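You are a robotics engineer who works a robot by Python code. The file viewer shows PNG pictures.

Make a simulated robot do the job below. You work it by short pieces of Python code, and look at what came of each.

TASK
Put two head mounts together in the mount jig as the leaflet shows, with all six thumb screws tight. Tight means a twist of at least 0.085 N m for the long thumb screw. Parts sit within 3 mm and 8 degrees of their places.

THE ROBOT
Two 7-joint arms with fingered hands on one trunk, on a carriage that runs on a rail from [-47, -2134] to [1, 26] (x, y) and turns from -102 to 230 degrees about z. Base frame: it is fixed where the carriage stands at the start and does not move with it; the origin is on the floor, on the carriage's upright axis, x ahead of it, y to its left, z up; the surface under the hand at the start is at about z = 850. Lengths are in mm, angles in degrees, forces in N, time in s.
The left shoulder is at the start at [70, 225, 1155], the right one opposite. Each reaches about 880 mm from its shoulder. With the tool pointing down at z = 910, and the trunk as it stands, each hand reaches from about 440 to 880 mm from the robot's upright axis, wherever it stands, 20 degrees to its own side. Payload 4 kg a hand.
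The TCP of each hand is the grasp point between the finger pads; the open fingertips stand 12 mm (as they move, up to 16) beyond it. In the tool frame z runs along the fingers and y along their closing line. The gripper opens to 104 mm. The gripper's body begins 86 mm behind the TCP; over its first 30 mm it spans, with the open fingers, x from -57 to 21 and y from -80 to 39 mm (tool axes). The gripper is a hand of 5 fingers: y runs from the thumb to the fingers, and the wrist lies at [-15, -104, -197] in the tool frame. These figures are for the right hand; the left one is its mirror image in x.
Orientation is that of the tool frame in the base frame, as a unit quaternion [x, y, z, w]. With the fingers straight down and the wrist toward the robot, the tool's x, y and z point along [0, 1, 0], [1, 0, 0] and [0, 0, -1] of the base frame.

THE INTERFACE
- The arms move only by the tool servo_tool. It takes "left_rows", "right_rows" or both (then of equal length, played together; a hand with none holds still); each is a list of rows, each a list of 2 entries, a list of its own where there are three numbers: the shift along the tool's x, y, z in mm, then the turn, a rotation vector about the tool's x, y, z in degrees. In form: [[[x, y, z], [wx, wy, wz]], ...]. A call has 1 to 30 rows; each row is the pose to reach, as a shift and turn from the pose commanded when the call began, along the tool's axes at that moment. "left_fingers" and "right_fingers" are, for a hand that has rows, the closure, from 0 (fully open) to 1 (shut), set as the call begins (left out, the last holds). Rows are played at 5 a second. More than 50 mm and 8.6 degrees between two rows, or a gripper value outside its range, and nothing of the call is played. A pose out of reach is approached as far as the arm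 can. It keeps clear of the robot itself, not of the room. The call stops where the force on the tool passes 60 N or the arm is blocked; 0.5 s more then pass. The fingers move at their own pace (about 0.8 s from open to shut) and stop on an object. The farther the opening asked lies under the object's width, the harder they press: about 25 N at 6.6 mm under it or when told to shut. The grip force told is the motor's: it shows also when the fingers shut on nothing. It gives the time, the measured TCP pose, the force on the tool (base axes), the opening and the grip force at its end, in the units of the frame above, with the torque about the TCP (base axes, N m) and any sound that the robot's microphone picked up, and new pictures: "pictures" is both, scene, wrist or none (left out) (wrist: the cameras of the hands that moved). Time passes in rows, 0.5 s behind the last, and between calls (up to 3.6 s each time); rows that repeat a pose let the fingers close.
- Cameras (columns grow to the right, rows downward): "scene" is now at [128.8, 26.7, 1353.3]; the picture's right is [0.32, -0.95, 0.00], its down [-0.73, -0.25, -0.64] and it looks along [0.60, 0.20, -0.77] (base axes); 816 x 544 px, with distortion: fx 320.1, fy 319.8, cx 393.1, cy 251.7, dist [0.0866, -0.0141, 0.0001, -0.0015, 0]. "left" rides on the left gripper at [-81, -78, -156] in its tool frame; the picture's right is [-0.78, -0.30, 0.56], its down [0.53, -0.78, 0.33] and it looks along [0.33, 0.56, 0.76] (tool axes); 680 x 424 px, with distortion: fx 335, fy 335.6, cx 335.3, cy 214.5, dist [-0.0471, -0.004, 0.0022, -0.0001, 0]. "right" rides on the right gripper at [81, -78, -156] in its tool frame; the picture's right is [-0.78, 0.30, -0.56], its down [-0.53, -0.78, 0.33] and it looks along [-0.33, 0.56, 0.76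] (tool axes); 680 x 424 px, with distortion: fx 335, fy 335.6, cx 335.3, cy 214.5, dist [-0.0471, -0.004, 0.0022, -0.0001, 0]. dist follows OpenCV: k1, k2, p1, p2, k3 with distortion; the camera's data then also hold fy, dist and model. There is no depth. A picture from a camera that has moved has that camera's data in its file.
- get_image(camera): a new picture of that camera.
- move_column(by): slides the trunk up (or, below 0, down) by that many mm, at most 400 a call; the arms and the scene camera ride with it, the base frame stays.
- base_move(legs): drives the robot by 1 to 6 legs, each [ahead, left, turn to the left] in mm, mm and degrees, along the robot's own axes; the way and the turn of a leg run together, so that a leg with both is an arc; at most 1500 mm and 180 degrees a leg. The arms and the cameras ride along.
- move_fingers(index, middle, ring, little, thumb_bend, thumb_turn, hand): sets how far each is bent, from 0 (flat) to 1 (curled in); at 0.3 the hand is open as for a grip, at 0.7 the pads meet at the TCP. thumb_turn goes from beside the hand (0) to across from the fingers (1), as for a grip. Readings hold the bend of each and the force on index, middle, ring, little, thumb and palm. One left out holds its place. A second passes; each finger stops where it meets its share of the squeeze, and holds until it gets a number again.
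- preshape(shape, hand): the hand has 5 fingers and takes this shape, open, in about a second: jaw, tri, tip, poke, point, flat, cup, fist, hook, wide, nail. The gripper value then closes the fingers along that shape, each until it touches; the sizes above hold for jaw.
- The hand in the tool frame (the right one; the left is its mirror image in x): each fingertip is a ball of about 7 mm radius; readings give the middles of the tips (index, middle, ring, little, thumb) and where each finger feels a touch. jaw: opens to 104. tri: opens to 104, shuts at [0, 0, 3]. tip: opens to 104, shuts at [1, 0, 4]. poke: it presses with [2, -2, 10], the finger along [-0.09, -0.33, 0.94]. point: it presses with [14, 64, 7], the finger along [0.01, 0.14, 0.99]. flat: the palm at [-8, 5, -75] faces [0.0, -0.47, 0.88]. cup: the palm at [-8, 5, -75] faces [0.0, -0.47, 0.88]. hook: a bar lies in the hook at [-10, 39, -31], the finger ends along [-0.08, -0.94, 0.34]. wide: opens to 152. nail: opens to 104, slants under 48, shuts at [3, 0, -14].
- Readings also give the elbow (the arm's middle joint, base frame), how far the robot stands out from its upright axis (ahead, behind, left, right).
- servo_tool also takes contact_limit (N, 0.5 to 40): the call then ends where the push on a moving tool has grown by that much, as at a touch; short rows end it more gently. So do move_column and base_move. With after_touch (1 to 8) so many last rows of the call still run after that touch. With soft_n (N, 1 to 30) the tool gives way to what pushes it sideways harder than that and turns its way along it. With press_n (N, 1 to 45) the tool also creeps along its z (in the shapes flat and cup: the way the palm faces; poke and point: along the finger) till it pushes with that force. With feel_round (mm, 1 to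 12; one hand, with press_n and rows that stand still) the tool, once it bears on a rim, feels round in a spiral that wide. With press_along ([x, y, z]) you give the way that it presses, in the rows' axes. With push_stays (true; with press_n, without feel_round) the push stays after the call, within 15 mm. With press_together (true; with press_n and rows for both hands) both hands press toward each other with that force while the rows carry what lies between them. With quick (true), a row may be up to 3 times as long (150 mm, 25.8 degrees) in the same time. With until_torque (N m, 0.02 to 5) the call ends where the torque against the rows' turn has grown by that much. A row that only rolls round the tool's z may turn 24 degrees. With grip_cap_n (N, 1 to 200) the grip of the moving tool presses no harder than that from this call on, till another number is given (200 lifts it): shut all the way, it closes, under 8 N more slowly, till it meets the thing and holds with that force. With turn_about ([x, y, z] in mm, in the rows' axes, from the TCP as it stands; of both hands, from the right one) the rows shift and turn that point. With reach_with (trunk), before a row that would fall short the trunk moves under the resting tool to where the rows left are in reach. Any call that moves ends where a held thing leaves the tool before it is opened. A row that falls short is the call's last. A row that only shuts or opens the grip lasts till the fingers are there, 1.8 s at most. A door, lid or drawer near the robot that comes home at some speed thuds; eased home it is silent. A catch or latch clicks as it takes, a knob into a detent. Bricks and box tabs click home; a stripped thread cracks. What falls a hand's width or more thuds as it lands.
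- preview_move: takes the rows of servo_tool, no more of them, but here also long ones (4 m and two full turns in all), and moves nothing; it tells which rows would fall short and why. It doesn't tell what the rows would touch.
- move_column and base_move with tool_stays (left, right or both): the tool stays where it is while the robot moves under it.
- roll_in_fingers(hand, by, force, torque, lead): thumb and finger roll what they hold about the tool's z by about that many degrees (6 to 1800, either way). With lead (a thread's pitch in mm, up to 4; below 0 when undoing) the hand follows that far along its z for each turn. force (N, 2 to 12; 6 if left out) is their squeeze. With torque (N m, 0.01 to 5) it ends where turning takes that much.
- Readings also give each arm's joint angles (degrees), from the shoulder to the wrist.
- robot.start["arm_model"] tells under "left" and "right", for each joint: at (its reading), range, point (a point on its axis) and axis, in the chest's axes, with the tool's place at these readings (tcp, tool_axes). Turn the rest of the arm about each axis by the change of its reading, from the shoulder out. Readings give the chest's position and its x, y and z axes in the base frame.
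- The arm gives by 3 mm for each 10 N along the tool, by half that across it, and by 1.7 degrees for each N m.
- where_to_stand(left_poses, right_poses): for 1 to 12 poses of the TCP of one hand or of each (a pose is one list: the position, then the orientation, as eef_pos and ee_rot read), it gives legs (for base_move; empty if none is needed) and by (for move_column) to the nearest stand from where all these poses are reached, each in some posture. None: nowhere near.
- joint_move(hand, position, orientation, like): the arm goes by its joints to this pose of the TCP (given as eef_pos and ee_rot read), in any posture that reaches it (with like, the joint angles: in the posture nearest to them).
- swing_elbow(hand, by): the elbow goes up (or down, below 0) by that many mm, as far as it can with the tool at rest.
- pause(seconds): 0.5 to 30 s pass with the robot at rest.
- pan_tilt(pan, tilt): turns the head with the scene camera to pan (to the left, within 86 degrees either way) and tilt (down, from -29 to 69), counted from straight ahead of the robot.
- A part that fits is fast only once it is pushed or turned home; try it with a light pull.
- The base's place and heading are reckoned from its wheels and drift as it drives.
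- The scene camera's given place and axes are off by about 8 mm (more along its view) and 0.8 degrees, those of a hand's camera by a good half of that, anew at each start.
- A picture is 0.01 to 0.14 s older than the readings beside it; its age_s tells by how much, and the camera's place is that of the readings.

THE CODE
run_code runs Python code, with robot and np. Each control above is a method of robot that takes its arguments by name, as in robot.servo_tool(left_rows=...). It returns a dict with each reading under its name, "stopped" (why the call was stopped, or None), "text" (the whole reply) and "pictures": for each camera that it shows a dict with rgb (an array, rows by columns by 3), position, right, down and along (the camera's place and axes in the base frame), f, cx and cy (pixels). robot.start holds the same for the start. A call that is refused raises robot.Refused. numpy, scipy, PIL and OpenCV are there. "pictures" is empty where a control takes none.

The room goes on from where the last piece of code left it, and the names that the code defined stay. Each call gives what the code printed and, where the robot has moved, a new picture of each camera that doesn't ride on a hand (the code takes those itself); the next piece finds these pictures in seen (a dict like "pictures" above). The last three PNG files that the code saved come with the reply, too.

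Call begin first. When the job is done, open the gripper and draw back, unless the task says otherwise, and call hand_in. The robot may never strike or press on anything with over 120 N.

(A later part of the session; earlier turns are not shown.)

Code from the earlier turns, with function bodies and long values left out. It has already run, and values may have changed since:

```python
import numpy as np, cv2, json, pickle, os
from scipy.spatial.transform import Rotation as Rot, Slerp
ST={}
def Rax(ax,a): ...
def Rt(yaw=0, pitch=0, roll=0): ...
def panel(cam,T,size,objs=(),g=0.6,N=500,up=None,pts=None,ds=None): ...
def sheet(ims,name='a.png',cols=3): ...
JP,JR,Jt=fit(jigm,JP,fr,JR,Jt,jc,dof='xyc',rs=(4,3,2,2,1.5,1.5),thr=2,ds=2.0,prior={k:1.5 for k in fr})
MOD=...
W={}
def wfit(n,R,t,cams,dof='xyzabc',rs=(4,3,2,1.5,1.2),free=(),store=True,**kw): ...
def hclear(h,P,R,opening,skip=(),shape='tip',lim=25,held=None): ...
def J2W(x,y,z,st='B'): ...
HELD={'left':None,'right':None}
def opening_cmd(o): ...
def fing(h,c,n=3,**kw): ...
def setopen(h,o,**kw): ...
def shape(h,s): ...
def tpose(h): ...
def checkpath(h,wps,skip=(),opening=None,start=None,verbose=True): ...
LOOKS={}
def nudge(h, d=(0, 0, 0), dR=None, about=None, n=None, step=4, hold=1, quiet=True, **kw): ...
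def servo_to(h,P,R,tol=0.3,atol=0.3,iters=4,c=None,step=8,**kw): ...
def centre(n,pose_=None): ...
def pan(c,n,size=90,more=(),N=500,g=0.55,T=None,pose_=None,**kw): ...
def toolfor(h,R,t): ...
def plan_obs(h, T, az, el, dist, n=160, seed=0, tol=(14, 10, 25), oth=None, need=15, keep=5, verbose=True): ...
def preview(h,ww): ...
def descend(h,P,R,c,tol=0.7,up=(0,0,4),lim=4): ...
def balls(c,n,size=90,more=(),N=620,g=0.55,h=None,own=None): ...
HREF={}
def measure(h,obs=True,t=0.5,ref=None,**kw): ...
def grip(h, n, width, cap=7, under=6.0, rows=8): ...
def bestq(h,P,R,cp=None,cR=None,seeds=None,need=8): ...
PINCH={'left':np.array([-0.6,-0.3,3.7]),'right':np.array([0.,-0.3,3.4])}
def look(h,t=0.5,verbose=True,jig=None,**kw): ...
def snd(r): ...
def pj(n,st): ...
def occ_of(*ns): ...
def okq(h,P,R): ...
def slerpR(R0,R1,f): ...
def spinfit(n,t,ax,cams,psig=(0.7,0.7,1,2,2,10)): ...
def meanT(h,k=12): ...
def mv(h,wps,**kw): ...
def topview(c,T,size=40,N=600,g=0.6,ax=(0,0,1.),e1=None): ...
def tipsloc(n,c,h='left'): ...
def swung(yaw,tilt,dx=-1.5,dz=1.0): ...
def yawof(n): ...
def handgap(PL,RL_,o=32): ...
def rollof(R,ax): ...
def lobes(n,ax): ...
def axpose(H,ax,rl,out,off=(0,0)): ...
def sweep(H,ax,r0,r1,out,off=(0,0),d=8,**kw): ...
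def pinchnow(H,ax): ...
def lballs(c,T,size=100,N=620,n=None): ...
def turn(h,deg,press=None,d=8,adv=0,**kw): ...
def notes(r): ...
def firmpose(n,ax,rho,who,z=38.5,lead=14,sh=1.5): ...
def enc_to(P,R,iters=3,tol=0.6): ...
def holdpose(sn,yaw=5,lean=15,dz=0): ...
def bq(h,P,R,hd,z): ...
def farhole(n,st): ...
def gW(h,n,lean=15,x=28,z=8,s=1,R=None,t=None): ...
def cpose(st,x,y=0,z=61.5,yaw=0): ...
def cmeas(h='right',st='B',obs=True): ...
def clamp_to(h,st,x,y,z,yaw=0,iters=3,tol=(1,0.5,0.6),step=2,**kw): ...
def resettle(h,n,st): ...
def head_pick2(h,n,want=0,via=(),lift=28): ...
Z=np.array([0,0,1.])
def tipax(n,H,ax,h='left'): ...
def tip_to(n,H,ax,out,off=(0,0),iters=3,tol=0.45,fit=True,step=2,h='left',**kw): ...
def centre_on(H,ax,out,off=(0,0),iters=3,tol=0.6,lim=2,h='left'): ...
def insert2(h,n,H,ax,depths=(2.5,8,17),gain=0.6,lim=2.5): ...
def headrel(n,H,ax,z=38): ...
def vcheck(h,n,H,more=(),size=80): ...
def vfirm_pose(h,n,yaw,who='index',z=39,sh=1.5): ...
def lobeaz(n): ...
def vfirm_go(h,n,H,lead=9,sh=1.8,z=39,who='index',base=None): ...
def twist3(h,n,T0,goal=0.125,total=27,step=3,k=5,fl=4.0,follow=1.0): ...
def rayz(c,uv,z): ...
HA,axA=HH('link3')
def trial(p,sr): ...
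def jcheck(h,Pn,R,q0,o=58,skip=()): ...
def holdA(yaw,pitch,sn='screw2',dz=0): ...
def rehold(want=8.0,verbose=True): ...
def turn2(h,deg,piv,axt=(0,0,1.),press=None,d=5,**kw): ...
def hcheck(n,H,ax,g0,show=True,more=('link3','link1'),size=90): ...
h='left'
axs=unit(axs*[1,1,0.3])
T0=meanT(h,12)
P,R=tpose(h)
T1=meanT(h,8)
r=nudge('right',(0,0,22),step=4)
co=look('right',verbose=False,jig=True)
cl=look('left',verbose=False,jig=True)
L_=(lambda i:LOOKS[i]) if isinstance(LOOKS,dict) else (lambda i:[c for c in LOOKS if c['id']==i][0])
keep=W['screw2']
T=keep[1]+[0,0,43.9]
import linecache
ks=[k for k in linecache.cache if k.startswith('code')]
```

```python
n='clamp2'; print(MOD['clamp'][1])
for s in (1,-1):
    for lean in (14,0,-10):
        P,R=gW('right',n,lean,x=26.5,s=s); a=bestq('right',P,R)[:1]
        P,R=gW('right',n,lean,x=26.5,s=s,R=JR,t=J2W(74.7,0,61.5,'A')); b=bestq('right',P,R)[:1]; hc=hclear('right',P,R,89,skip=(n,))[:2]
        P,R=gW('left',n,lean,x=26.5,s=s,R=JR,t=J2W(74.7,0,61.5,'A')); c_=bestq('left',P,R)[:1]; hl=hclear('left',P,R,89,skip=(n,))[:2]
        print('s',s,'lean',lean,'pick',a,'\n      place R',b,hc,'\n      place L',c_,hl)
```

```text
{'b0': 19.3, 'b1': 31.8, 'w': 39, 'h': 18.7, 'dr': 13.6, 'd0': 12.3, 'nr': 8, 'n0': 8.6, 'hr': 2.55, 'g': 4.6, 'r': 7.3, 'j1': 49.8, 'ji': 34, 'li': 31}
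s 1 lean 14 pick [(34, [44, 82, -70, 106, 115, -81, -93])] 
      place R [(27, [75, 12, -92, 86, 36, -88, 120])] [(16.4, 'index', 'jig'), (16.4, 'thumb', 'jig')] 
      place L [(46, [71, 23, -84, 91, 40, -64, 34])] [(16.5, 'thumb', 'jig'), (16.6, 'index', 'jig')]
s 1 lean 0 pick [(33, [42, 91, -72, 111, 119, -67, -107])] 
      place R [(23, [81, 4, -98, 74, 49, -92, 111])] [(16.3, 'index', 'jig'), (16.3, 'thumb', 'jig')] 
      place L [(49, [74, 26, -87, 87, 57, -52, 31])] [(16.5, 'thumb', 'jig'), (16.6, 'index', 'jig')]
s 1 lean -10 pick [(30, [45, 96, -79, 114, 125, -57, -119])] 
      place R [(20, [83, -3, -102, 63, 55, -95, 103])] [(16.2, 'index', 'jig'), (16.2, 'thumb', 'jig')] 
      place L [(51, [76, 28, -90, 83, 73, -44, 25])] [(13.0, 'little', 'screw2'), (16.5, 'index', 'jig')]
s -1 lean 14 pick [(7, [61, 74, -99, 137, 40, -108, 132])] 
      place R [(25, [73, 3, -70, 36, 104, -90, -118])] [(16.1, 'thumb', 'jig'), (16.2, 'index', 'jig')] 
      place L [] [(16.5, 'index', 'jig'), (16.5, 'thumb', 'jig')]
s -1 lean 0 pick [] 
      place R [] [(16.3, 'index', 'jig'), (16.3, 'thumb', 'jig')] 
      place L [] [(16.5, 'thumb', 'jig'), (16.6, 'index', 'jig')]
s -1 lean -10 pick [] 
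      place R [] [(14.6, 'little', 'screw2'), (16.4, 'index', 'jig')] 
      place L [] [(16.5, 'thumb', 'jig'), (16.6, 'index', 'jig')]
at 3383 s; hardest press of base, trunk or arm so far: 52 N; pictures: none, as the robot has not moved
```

```python
p,R=tpose('left'); mv('left',[(p+[-35,25,20],R)],step=12); shape('left','fist')
GP,GR=gW('right',n,14,x=26.5)
P0,R0=tpose('right')
wps=[(P0+[0,0,55],R0),(np.array([540,200,1050.]),Rt(80,5)),(np.array([520,0,1040.]),slerpR(Rt(80,5),GR,0.6)),(GP+[0,0,110],GR)]
print(preview('right',wps)[1].split('\n')[0])
mv('right',wps,step=22,astep=6)
setopen('right',96)
mv('right',[(GP+[0,0,70],GR)],step=10)
c1=look('right'); print(ST['right_joint angles'],ST['right_shape'])
sheet([pan(c1,n,140,N=620,g=0.45),panel(c1,centre(n),140,g=0.45,N=620)],'a.png',2)
```

```text
path: near [] margin 29 q [66, 57, -100, 115, 7, -36, -124] 
every row is in reach
  path: near [] margin 22 q [51, 88, -61, 112, 123, -93, -85] 
  path: near [] margin 23 q [51, 87, -67, 111, 120, -88, -88] 
loc 1087 right n 87 d [ 0.27 -0.07  0.16  0.02 -0.   -0.05] sd 0.28 tcp [ 459.66 -137.62  947.81]
[51.4, 87.0, -68.7, 111.1, 119.4, -87.3, -88.6] tip
at 3398 s; hardest press of base, trunk or arm so far: 52 N; pictures: scene, a.png
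```

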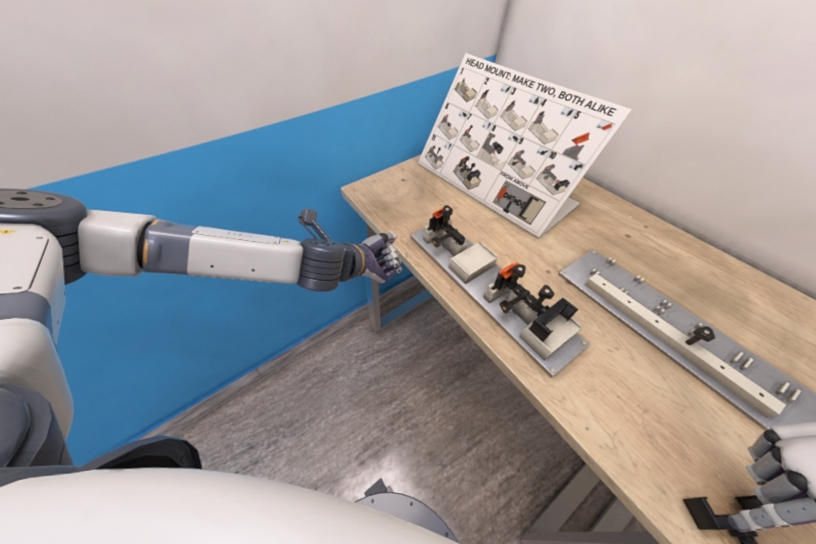

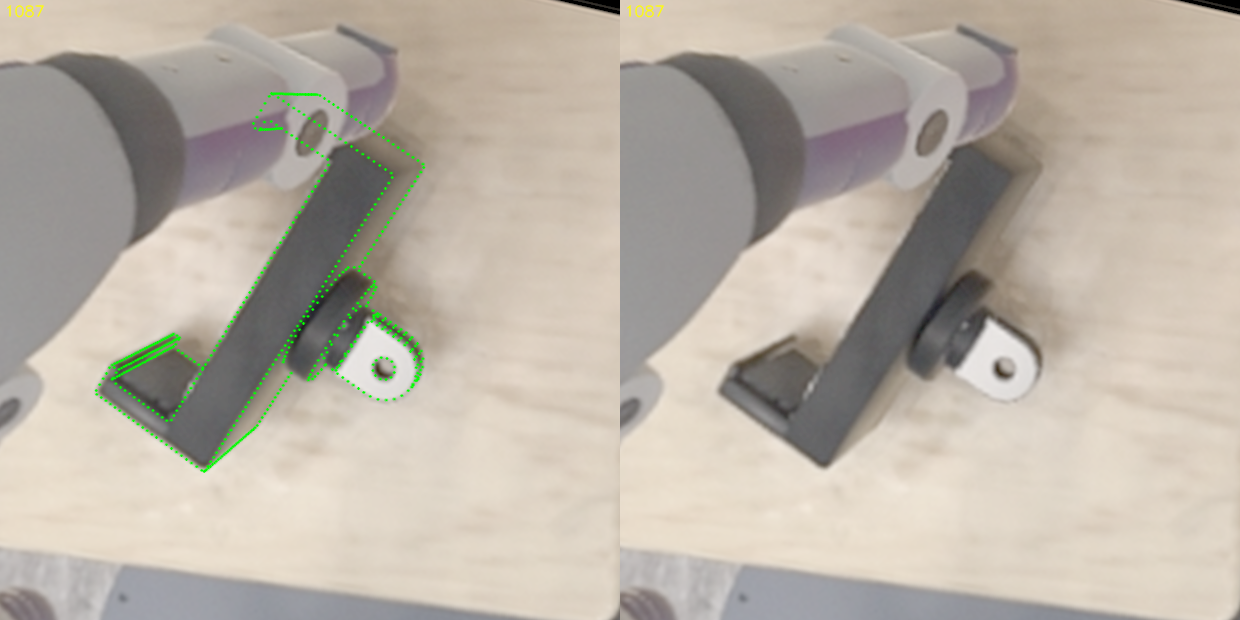

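```python
wfit(n,*W[n],[c1],psig=(1.5,1.5,0.15,0.3,0.3,2),rs=(2.5,1.5,1.2,1))
setopen('right',89); print(ST['right_fingertips'])
GP,GR=gW('right',n,14,x=26.5,z=8)
servo_to('right',GP+[0,0,26],GR,tol=1,atol=1,iters=2,contact_limit=3)
c2=look('right',verbose=False)
wfit(n,*W[n],[c2],psig=(1.5,1.5,0.15,0.3,0.3,2),rs=(2.5,1.5,1.2,1))
GP,GR=gW('right',n,14,x=26.5,z=8)
descend('right',GP,GR,c2,tol=0.9)
c=look('right',verbose=False); tipsloc(n,c,'right')
grip('right',n,78,cap=10,under=6)
tipsloc(n,measure.c,'right')
r=nudge('right',(0,0,15),step=4); snd(r)
measure('right',obs=False,verbose=True,psig=(1.0,0.6,1.0,1,4,1))
sheet([balls(measure.c,n,130,N=700)],'a.png',1); print(ST['right_finger forces'])
```

```text
clamp2 fit n=519 good=0.25 rms=0.21 t=[ 447.37 -159.67  869.53] eul=[-0.   0.1 57.9] sd=[0.17 0.13 0.15 0.25 0.27 0.2 ]
[[0.0, 45.0, 5.2], [-9.7, -4.1, -49.6], [-25.0, -7.6, -56.9], [-36.0, -8.3, -63.4], [0.9, -46.0, 3.8]]
   servo 1088 n 73 err [  1.99   1.36 -41.18] 0.3
   servo 1089 n 55 err [ 0.26  0.32 -1.82] 0.22
   servo end 1090 [0.26 0.24 0.12] 0.21
clamp2 fit n=520 good=0.25 rms=0.19 t=[ 447.15 -159.78  869.55] eul=[-0.1  0.3 57.7] sd=[0.15 0.12 0.15 0.23 0.26 0.15]
   servo 1092 n 36 err [-0.7  -0.62 -4.34] 0.52
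   servo 1093 n 33 err [-0.18  0.39  0.61] 0.13
   tips in part [[25.9, 50.6, 7.1], [26.2, -52.4, 8.0]] heights [np.float64(25.9), np.float64(27.0)] F [-0.27, -0.3, 0.2]
t=3410.2 stop=None | right p=[462.3, -136.5, 880.0] F=[-0.2, -0.5, -0.4] T=[0.01, 0.05, 0.03] open=74.6 grip=9.0 ff=[9.2, 0.0, 0.1, 0.0, 9.3, 0.1]
   hardest press of base, trunk or arm so far: 52 N
   mean F [-0.01, 0.03, 0.2]
   tips [-0.3, 42.9, 3.6] [0.5, -45.0, 2.7] ['right_touch: [[0.2, 39.1, 4.2], -, -, -, [0.1, -39.5, 3.4]]']
   tips in part [[26.6, 42.8, 7.1], [25.8, -45.1, 8.2]] heights [np.float64(25.9), np.float64(27.2)] F [-0.01, 0.03, 0.2]
hfit clamp2 good 0.13 pinch in part [26.23  0.23  7.38] change rot [ 0.   1.6 -0.1] pos [-0.04 -0.32 -0.1 ] sd [0.29 0.38 0.6  0.56 0.55 0.29] {}
[9.3, 0.0, 0.0, 0.1, 9.4, 0.0]
at 3412 s; hardest press of base, trunk or arm so far: 52 N; pictures: scene, a.png
```

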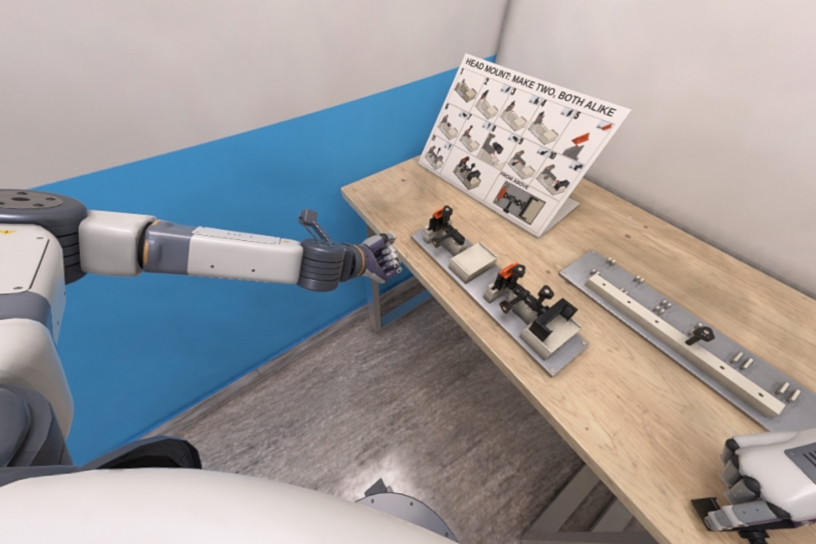

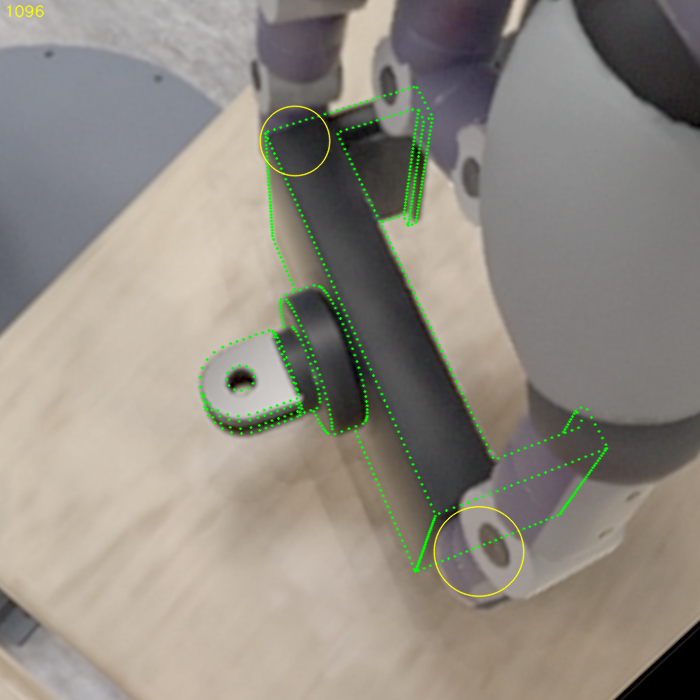

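```python
HREF['right']=HELD['right']
P1,R1=toolfor('right',*cpose('A',94,0,72)); P2,R2=toolfor('right',*cpose('A',74,0,61.5))
print(okq('right',P1,R1),okq('right',P2,R2),hclear('right',P1,R1,78,skip=(n,))[:3])
OTH=[(P1,R1),(P2,R2),(P1+[0,0,60],R1)]
o=plan_obs('left',J2W(80,0,62,'A'),-25,18,230,tol=(20,8,30),n=500,oth=OTH)
P0,R0=tpose('right')
wps=[(np.r_[P0[:2],980],R0),(np.array([540,0,1035.]),slerpR(R0,Rt(75,5),0.7)),(np.array([570,180,1040.]),Rt(55,5)),(np.array([540,320,1035.]),slerpR(Rt(55,5),R1,0.7)),(P1+[0,0,80],R1)]
print(preview('right',wps)[1].split('\n')[0]); checkpath('right',wps)
```

```text
(25, [77, 14, -94, 90, 39, -90, 120]) (27, [75, 11, -93, 84, 38, -88, 119]) [(23.9, 'thumb', 'jig'), (24.4, 'little', 'latch1'), (24.5, 'index', 'jig')]
  obs 1.19 [376. 383. 852.] [63, 50, -112, 105, -29, -24, -137] 35 ((-17, 17, 250), array([533., 220.]), 84) of 88
  obs 1.22 [373. 364. 876.] [67, 48, -113, 115, -8, -40, -139] 29 ((-11, 22, 260), array([517., 241.]), 78) of 88
every row is in reach
  path: near [] margin 19 q [83, 15, -88, 93, 45, -96, 117]
at 3412 s; hardest press of base, trunk or arm so far: 52 N; pictures: scene
```

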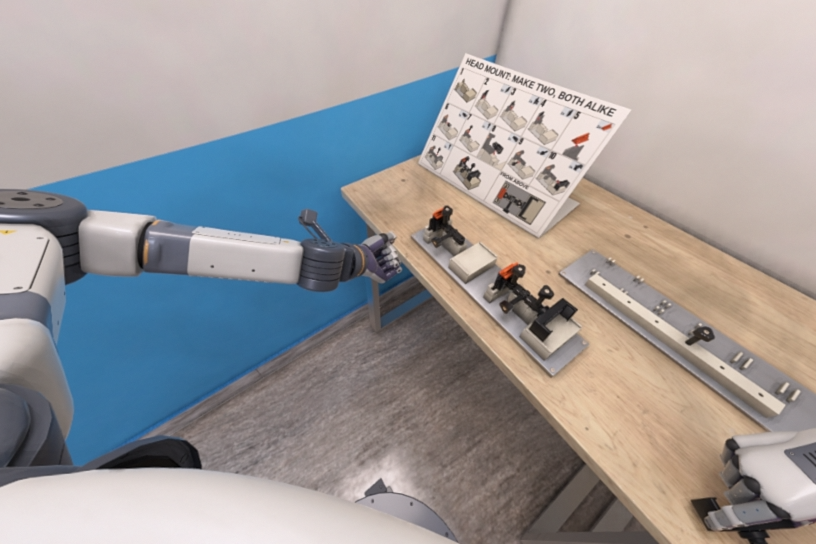

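```python
mv('right',wps,step=20,astep=5)
print(ST['right_finger forces'],ST['right_joint angles'])
mv('right',[(P1+[0,0,12],R1),(P1,R1)],step=10,need=3)
d,e=cmeas('right','A')
cl=look('left',verbose=False,jig=True); print(cl['position'].round())
sheet([pan(c,n,140,more=('link1','jig'),N=700,T=J2W(100,0,62,'A')) for c in (measure.c,cl)],'a.png',2)
```

```text
path: near [] margin 19 q [83, 15, -88, 93, 45, -96, 117] 
[9.5, 0.0, 0.0, 0.1, 9.5, 0.1] [70.7, 13.1, -73.1, 93.2, 31.6, -103.8, 106.6]
  path: near [(4.6, 'held', 'link1'), (6.1, 'held', 'jig')] margin 13 q [66, 14, -79, 90, 28, -96, 111] 
   clamp in jig [94.75 -1.06 71.78] rot [-0.1 -0.4 -0.3] F [-0.  -0.1 -0.6]
[ 229.  521. 1028.]
at 3425 s; hardest press of base, trunk or arm so far: 52 N; pictures: scene, a.png
```

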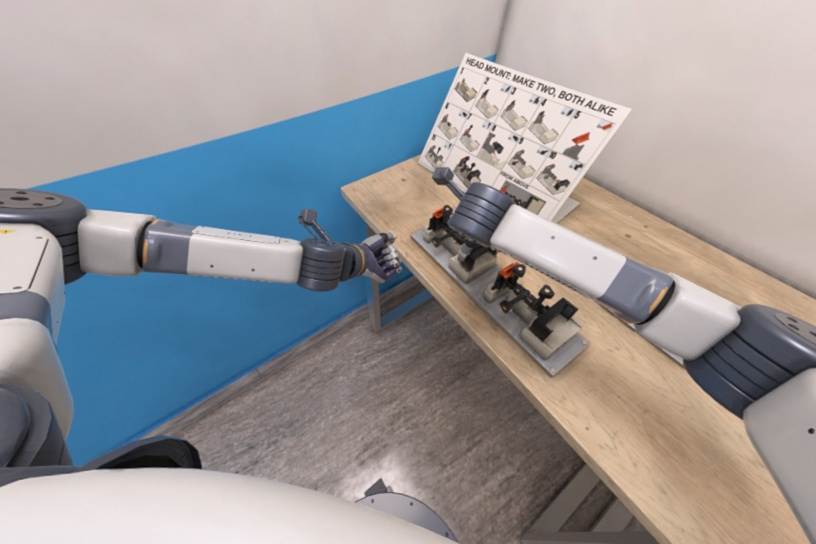

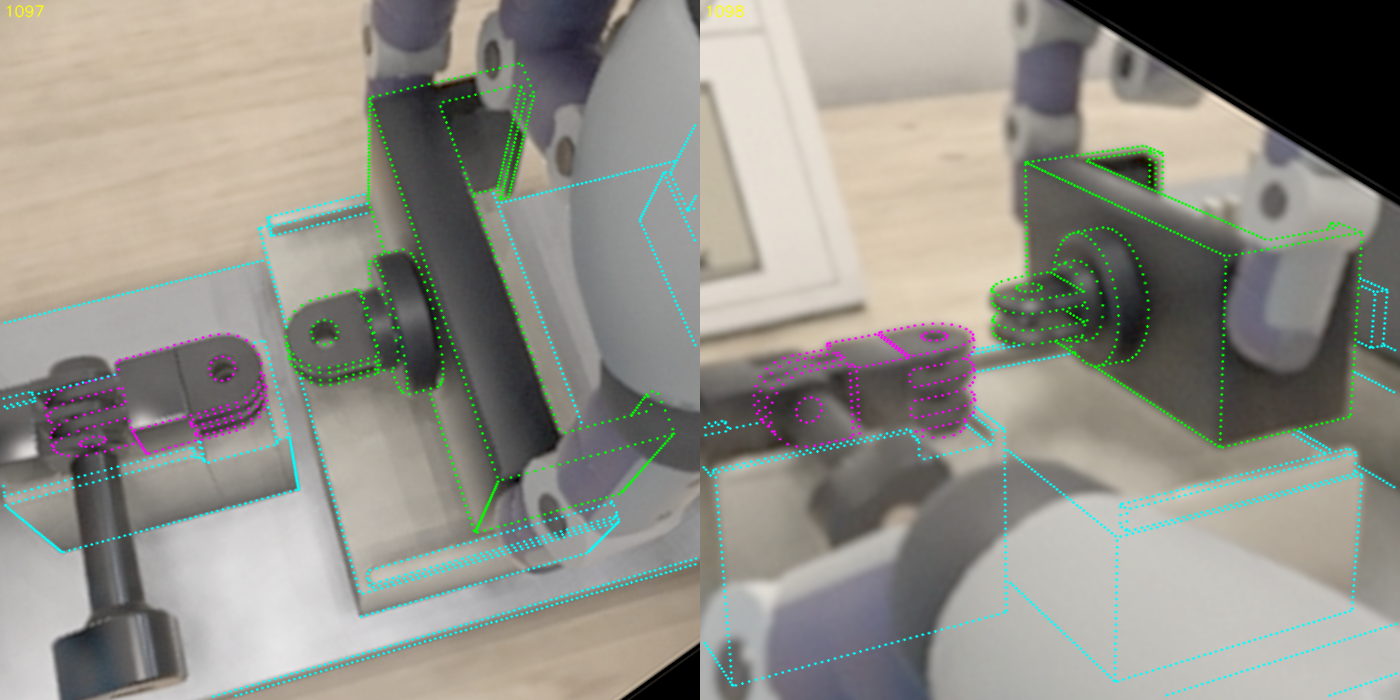

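```python
clamp_to('right','A',94,0.0,67,contact_limit=2)
r=nudge('right',(0,0,-9),step=0.7,contact_limit=2.2,hold=0); notes(r)
d,e=cmeas('right','A')
cl=look('left',verbose=False,jig=True)
sheet([pan(measure.c,n,110,more=('link1','jig'),N=700,T=J2W(95,0,62,'A')),panel(cl,J2W(86,0,62,'A'),60,g=0.5,N=700)],'a.png',2)
```

```text
clamp in jig [94.41 -1.1  71.81] rot [-0.2 -0.4 -0.2] F [-0.1 -0.2 -0.4]
   clamp in jig [93.3  -0.65 67.78] rot [-0.2 -0.2  0. ] F [-0.   0.1 -0. ]
   clamp in jig [94.54 -0.17 66.75] rot [-0.2 -0.1 -0. ] F [ 0.3  0.  -0.4]
t=3431.1 stop=stopped in row 11 (right hand): the force on the tool changed by as much as was asked | right p=[493.0, 348.7, 923.3] F=[-1.1, 0.1, -0.4] T=[-0.02, -0.01, -0.01] open=73.6 grip=9.5 ff=[8.8, 0.1, 0.0, 0.0, 8.9, 0.1]
   hardest press of base, trunk or arm so far: 52 N
   !! ["stopped in row 11 (right hand): the force on the tool changed by as much as was asked; the commanded pose now lies on the row's line, as far along as the tool got"]
   clamp in jig [93.89  0.41 62.73] rot [-0.1  0.9 -0.5] F [0.2 0.2 0. ]
at 3432 s; hardest press of base, trunk or arm so far: 52 N; pictures: scene, a.png
```

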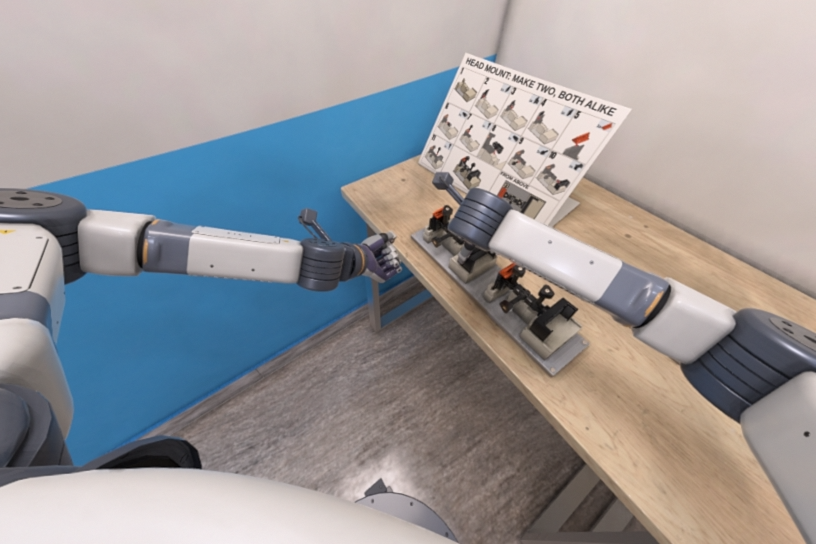

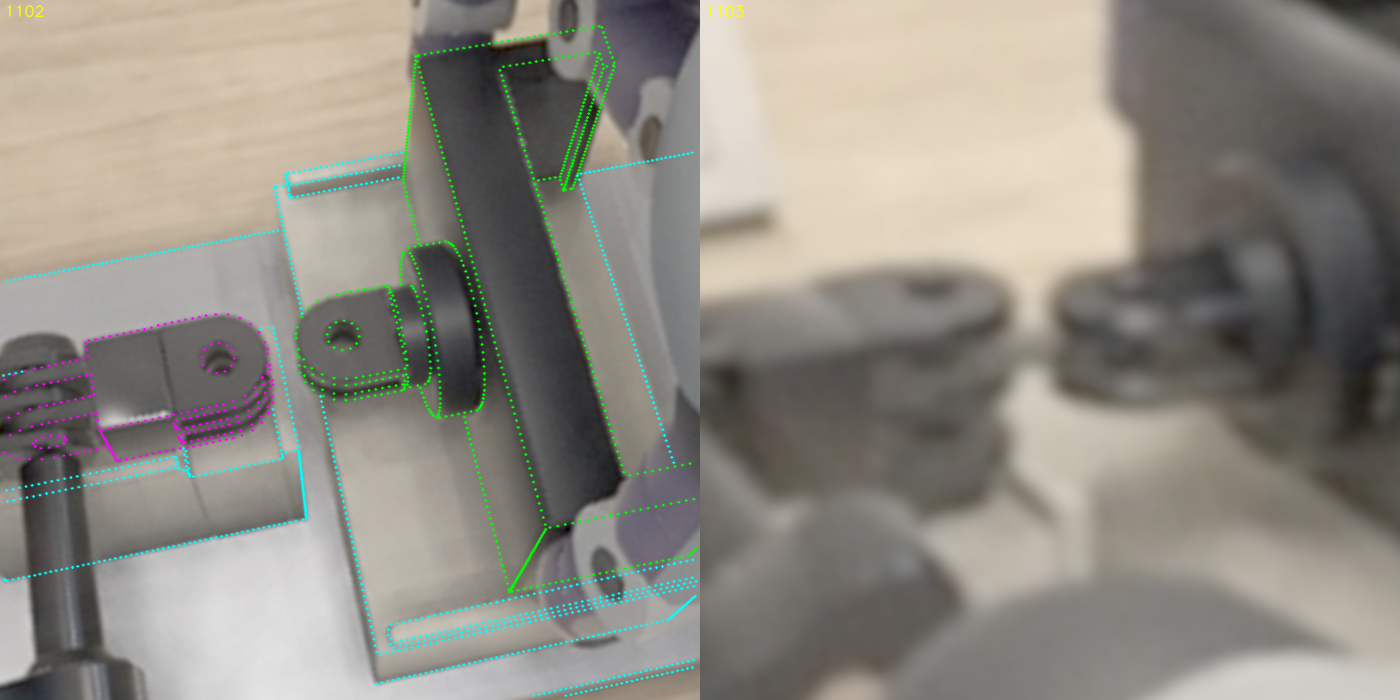

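```python
r=nudge('right',JR@np.array([0,-0.3,-1.0]),n=2,hold=1)
resettle('right',n,'A')
d,e=cmeas('right','A')
fh=farhole('link1','A'); print(fh)
r=nudge('right',JR@np.array([-7.5,fh[1]-d[1],-0.3]),step=0.7,contact_limit=2.2,hold=0); snd(r); print(r['stopped'])
d,e=cmeas('right','A')
cl=look('left',verbose=False,jig=True)
sheet([pan(measure.c,n,110,more=('link1',),N=700,T=J2W(90,0,62,'A')),panel(cl,J2W(80,0,62,'A'),55,g=0.5,N=700)],'a.png',2)
```

```text
clamp2 fit n=542 good=0.14 rms=0.18 t=[494.22 376.01 912.05] eul=[ -0.    0.  -91.4] sd=[0.15 0.09 0.1  0.19 0.2  0.18]
   clamp2 in jig [94.33  0.78 61.5 ] [-0.   0.  -0.1]
t=3437.3 stop=None | right p=[493.3, 349.5, 923.4] F=[0.2, -0.4, 0.3] T=[0.02, 0.01, 0.0] open=76.9 grip=5.9 ff=[5.4, 0.0, 0.0, 0.1, 5.5, 0.0]
   hardest press of base, trunk or arm so far: 52 N
   mean F [-0.03, 0.04, 0.33]
   tips [-0.2, 43.7, 4.3] [0.2, -46.2, 3.0] ['right_touch: [[-0.5, 39.3, 3.5], -, -, -, [0.0, -39.2, 2.7]]']
   clamp in jig [94.28  0.58 61.81] rot [-0.2  0.8 -0.3] F [-0.2  0.   0.2]
[74.659 -0.257 61.83 ]
t=3439.2 stop=stopped in row 4 (right hand): the force on the tool changed by as much as was asked | right p=[494.0, 350.3, 922.7] F=[0.4, -0.1, 0.4] T=[0.01, 0.01, -0.01] open=76.9 grip=5.9 ff=[5.5, 0.0, 0.1, 0.0, 5.5, 0.0]
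   hardest press of base, trunk or arm so far: 52 N
stopped in row 4 (right hand): the force on the tool changed by as much as was asked; the commanded pose now lies on the row's line, as far along as the tool got
   clamp in jig [93.36  0.49 61.8 ] rot [-0.2  0.8 -0.3] F [0.  0.  0.5]
at 3440 s; hardest press of base, trunk or arm so far: 52 N; pictures: scene, a.png
```

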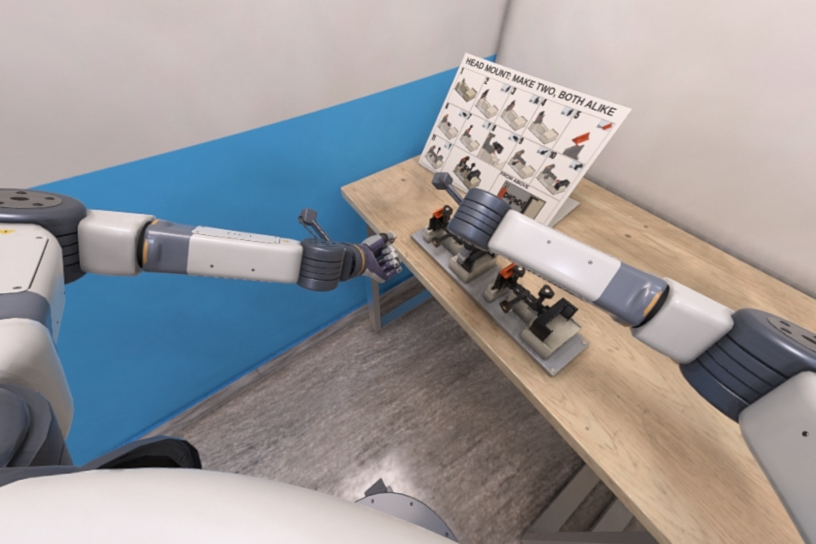

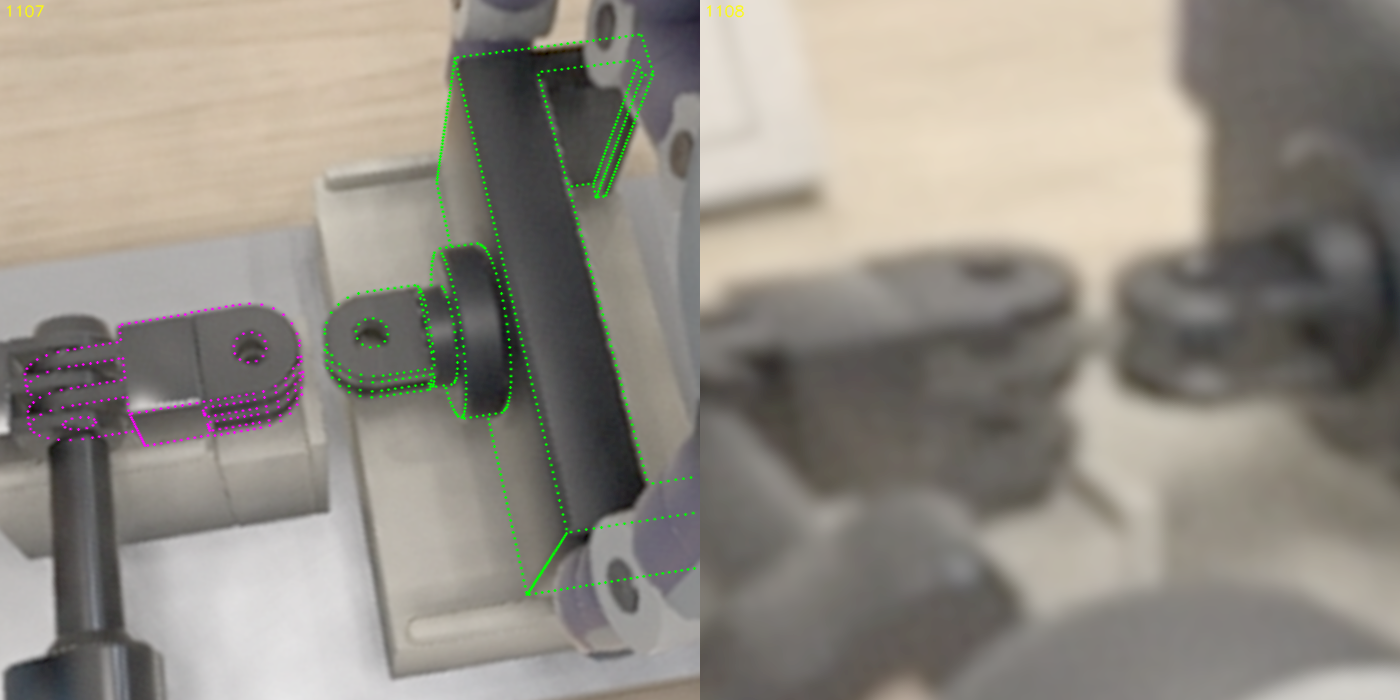

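```python
r=nudge('right',JR@np.array([-7.0,fh[1]-d[1],0.15]),step=0.7,contact_limit=3,hold=0); snd(r); print(r['stopped'])
d,e=cmeas('right','A')
cl=look('left',verbose=False,jig=True)
sheet([pan(measure.c,n,110,more=('link1',),N=700,T=J2W(90,0,62,'A')),panel(cl,J2W(80,0,62,'A'),55,g=0.5,N=700)],'a.png',2)
```

```text
None
   clamp in jig [87.2  -0.03 61.57] rot [-0.2 -0.2  0.1] F [0.6 0.9 0. ]
at 3444 s; hardest press of base, trunk or arm so far: 52 N; pictures: scene, a.png
```

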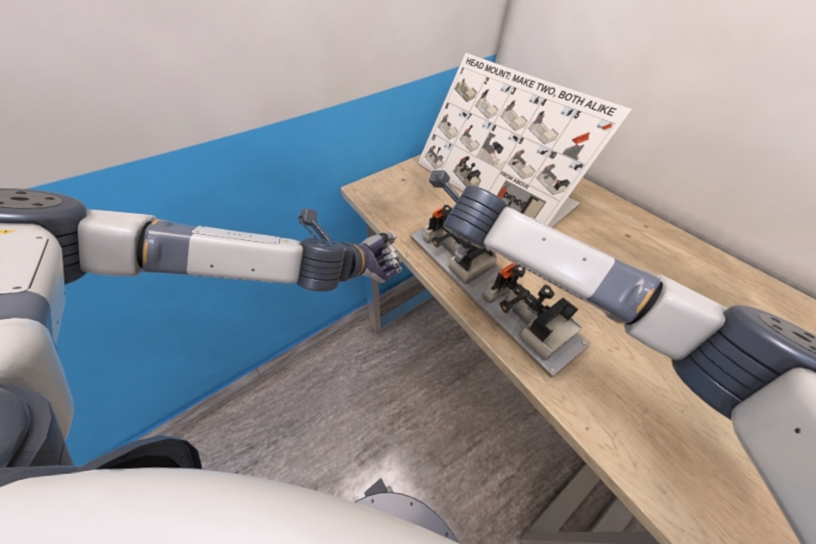

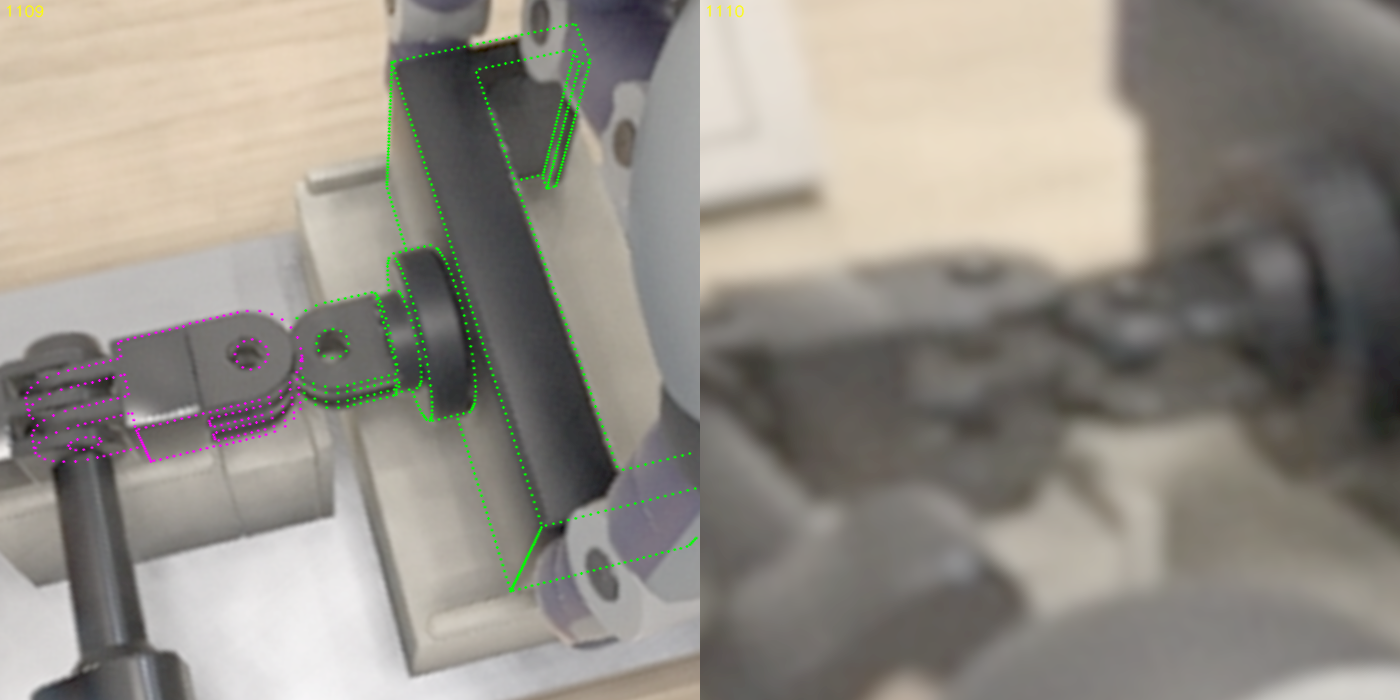

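```python
r=nudge('right',JR@np.array([-4.5,0,0]),step=0.7,contact_limit=2.5,hold=1); snd(r); print(r['stopped'])
d,e=cmeas('right','A'); c=measure.c
wfit('link1',*W['link1'],[c],psig=(1.5,1,0.1,0.3,0.3,1.5),rs=(2.5,1.5,1.2,1),occ=occ_of('link3','screw3','clamp2')); fh=farhole('link1','A'); print(fh.round(2), (d-fh).round(2))
cl=look('left',verbose=False,jig=True)
sheet([pan(measure.c,n,110,more=('link1',),N=700,T=J2W(80,0,62,'A')),panel(cl,J2W(80,0,62,'A'),55,g=0.5,N=700)],'a.png',2)
```

```text
None
   clamp in jig [82.37  0.73 61.57] rot [-0.2  0.7 -0.1] F [ 0.1  0.3 -0. ]
link1 fit n=148 good=0.24 rms=0.19 t=[494.55 424.66 912.21] eul=[-89.8  -0.3 -91.4] sd=[0.4  0.23 0.1  0.3  0.29 0.96]
[73.37 -0.01 61.83] [ 9.01  0.74 -0.26]
at 3447 s; hardest press of base, trunk or arm so far: 52 N; pictures: scene, a.png
```

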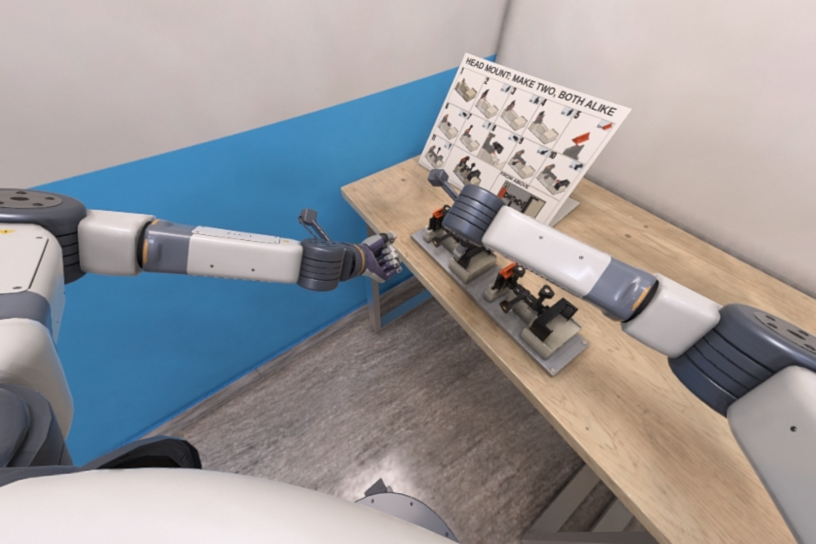

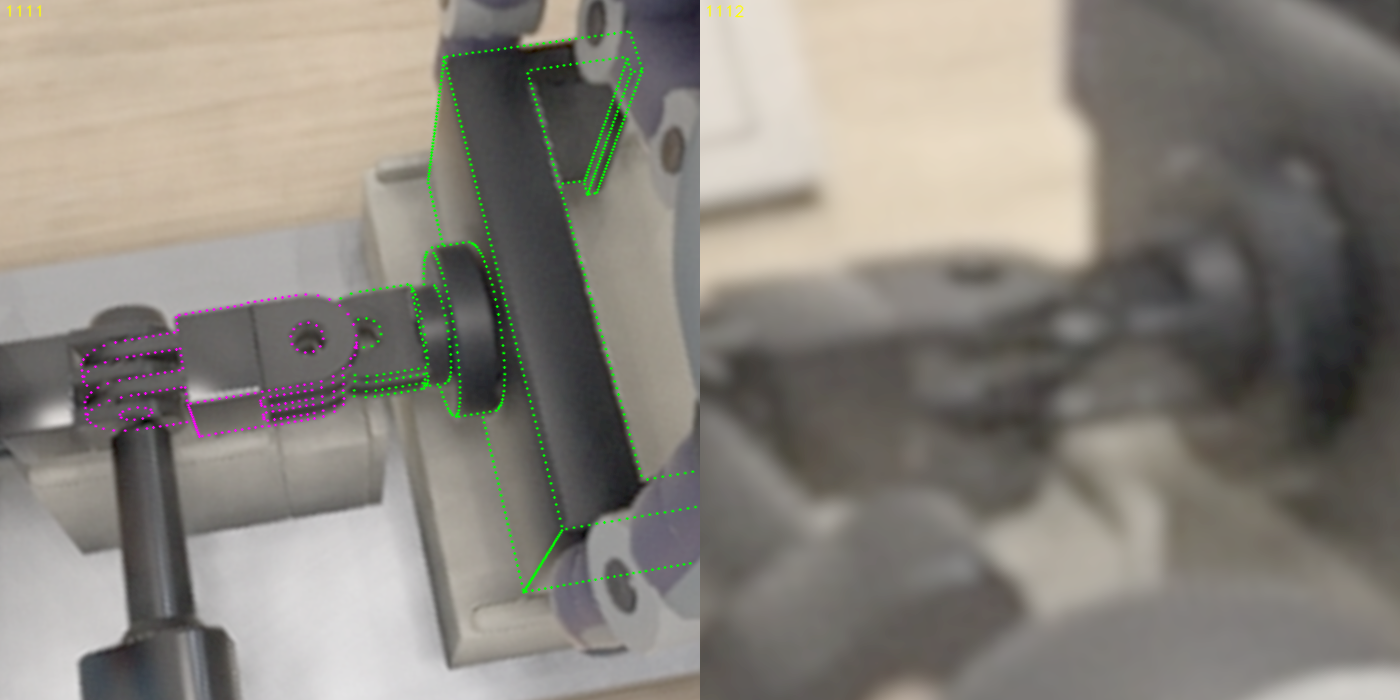

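```python
def refh():
    global d,fh,c
    d,_=cmeas('right','A'); c=measure.c
    wfit('link1',*W['link1'],[c],psig=(1,1,0.1,0.3,0.3,1.5),rs=(2.5,1.5,1.2,1),occ=occ_of('link3','screw3','clamp2'),verbose=False); fh=farhole('link1','A'); print('   hole',fh.round(2),'clamp-hole',(d-fh).round(2))
r=nudge('right',JR@np.array([fh[0]+0.4-d[0],fh[1]-d[1],0]),step=0.8,contact_limit=2.5,hold=1); snd(r); print(r['stopped'])
refh()
for k in range(3):
    e=fh-d
    if abs(e[0])<0.4 and abs(e[1])<0.5: break
    r=nudge('right',JR@np.array([e[0]*0.8,e[1]*0.6,0]),n=2); snd(r); refh()
sheet([pan(c,n,70,more=('link1',),N=700,T=J2W(78,0,66,'A')),panel(c,J2W(75,0,68,'A'),36,g=0.5,N=700)],'a.png',2)
```

```text
None
   clamp in jig [73.56  0.32 61.36] rot [ 0.1  1.1 -0.2] F [0.4 1.  0.6]
link1    hole [73.21 -0.12 61.84] clamp-hole [ 0.35  0.44 -0.48]
at 3450 s; hardest press of base, trunk or arm so far: 52 N; pictures: scene, a.png
```

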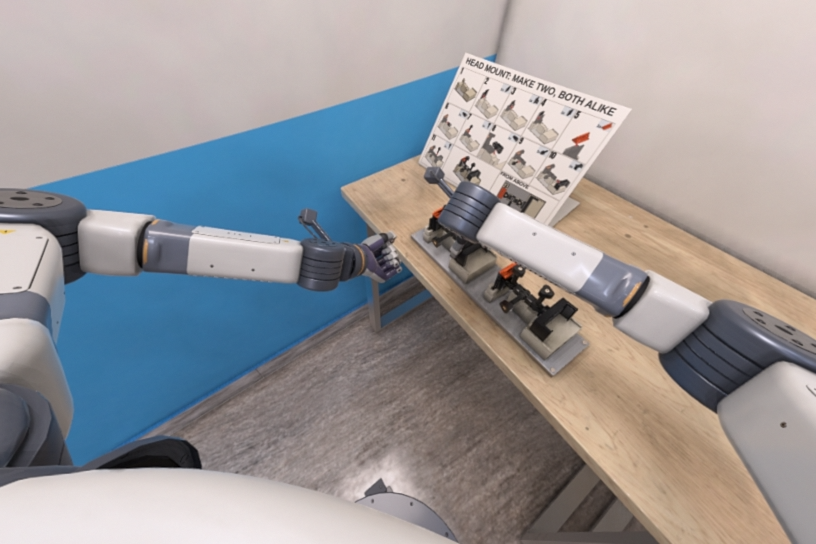

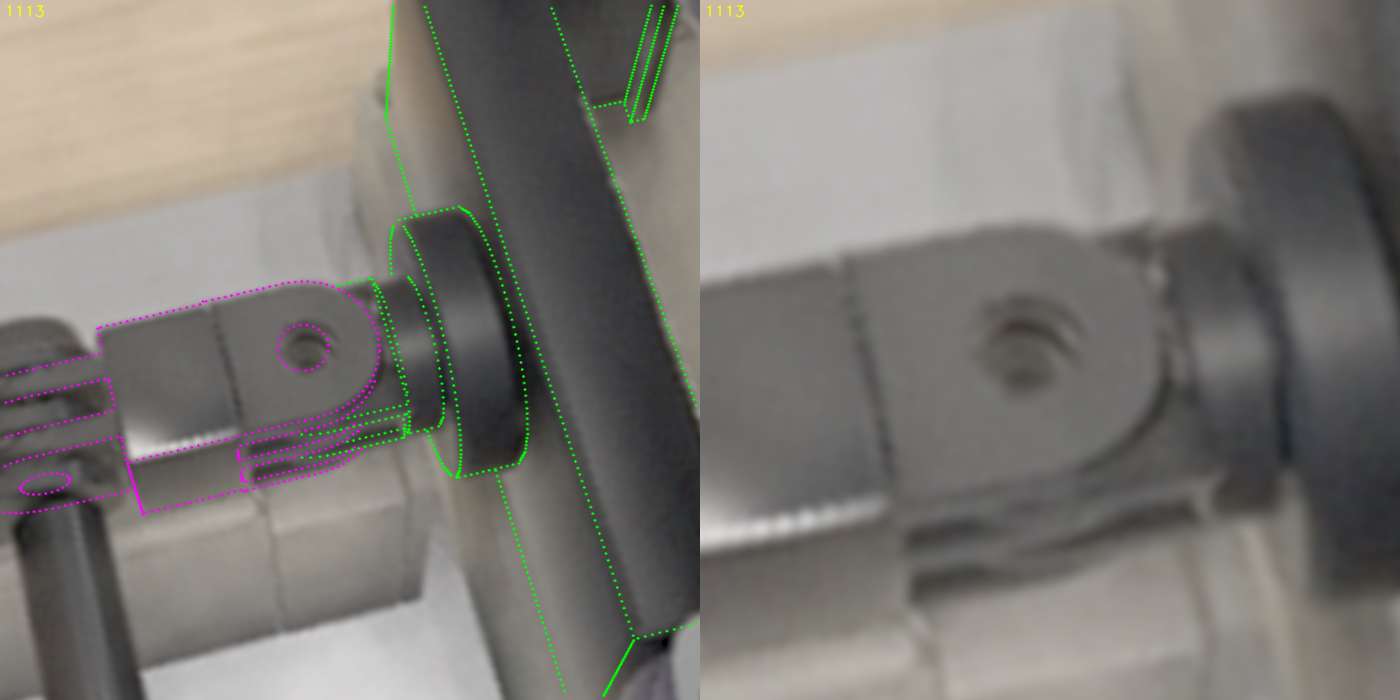

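```python
for o_ in (80,84,92):
    r=fing('right',opening_cmd(o_),3); snd(r)
HELD['right']=None
r=nudge('right',(0,0,45),step=6); snd(r)
c=look('right',verbose=False); dxy=J2W(73.3,0,0,'A')[:2]-c['position'][:2]; print(dxy)
p,R=tpose('right'); mv('right',[(p+[0,0,15],R),(p+np.r_[dxy*0.85,15],R)],step=12)
c=look('right',jig=True); print(c['position'])
wfit(n,*W[n],[c],psig=(1,1,0.1,0.2,0.2,1),rs=(2.5,1.5,1.2,1),occ=occ_of('link1')); pj(n,'A')
wfit('link1',*W['link1'],[c],psig=(1,1,0.1,0.3,0.3,1.5),rs=(2.5,1.5,1.2,1),occ=occ_of('link3','screw3','clamp2')); fh=farhole('link1','A'); print(fh)
sheet([pan(c,n,70,more=('link1',),N=700,T=J2W(78,0,66,'A')),panel(c,J2W(75,0,68,'A'),30,g=0.5,N=700)],'a.png',2)
```

```text
[ 77.429 -17.3  ]
  path: near [] margin 16 q [74, 16, -78, 83, 35, -92, 104] 
loc 1115 right n 609 d [-0.57  0.31 -0.43 -0.04  0.06 -0.08] sd 0.13 tcp [558.84 355.03 980.94]
[ 482.715  399.425 1149.441]
clamp2 fit n=305 good=0.18 rms=0.12 t=[494.05 396.29 911.9 ] eul=[  0.1   1.1 -91.3] sd=[0.2  0.11 0.1  0.2  0.2  0.32]
   clamp2 in jig [74.05  0.15 61.36] [0.1 1.1 0. ]
link1 fit n=90 good=0.33 rms=0.17 t=[494.81 424.51 912.22] eul=[-89.8  -0.3 -92.9] sd=[0.17 0.2  0.1  0.3  0.3  0.59]
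[73.502 -0.478 61.834]
at 3459 s; hardest press of base, trunk or arm so far: 52 N; pictures: scene, a.png
```

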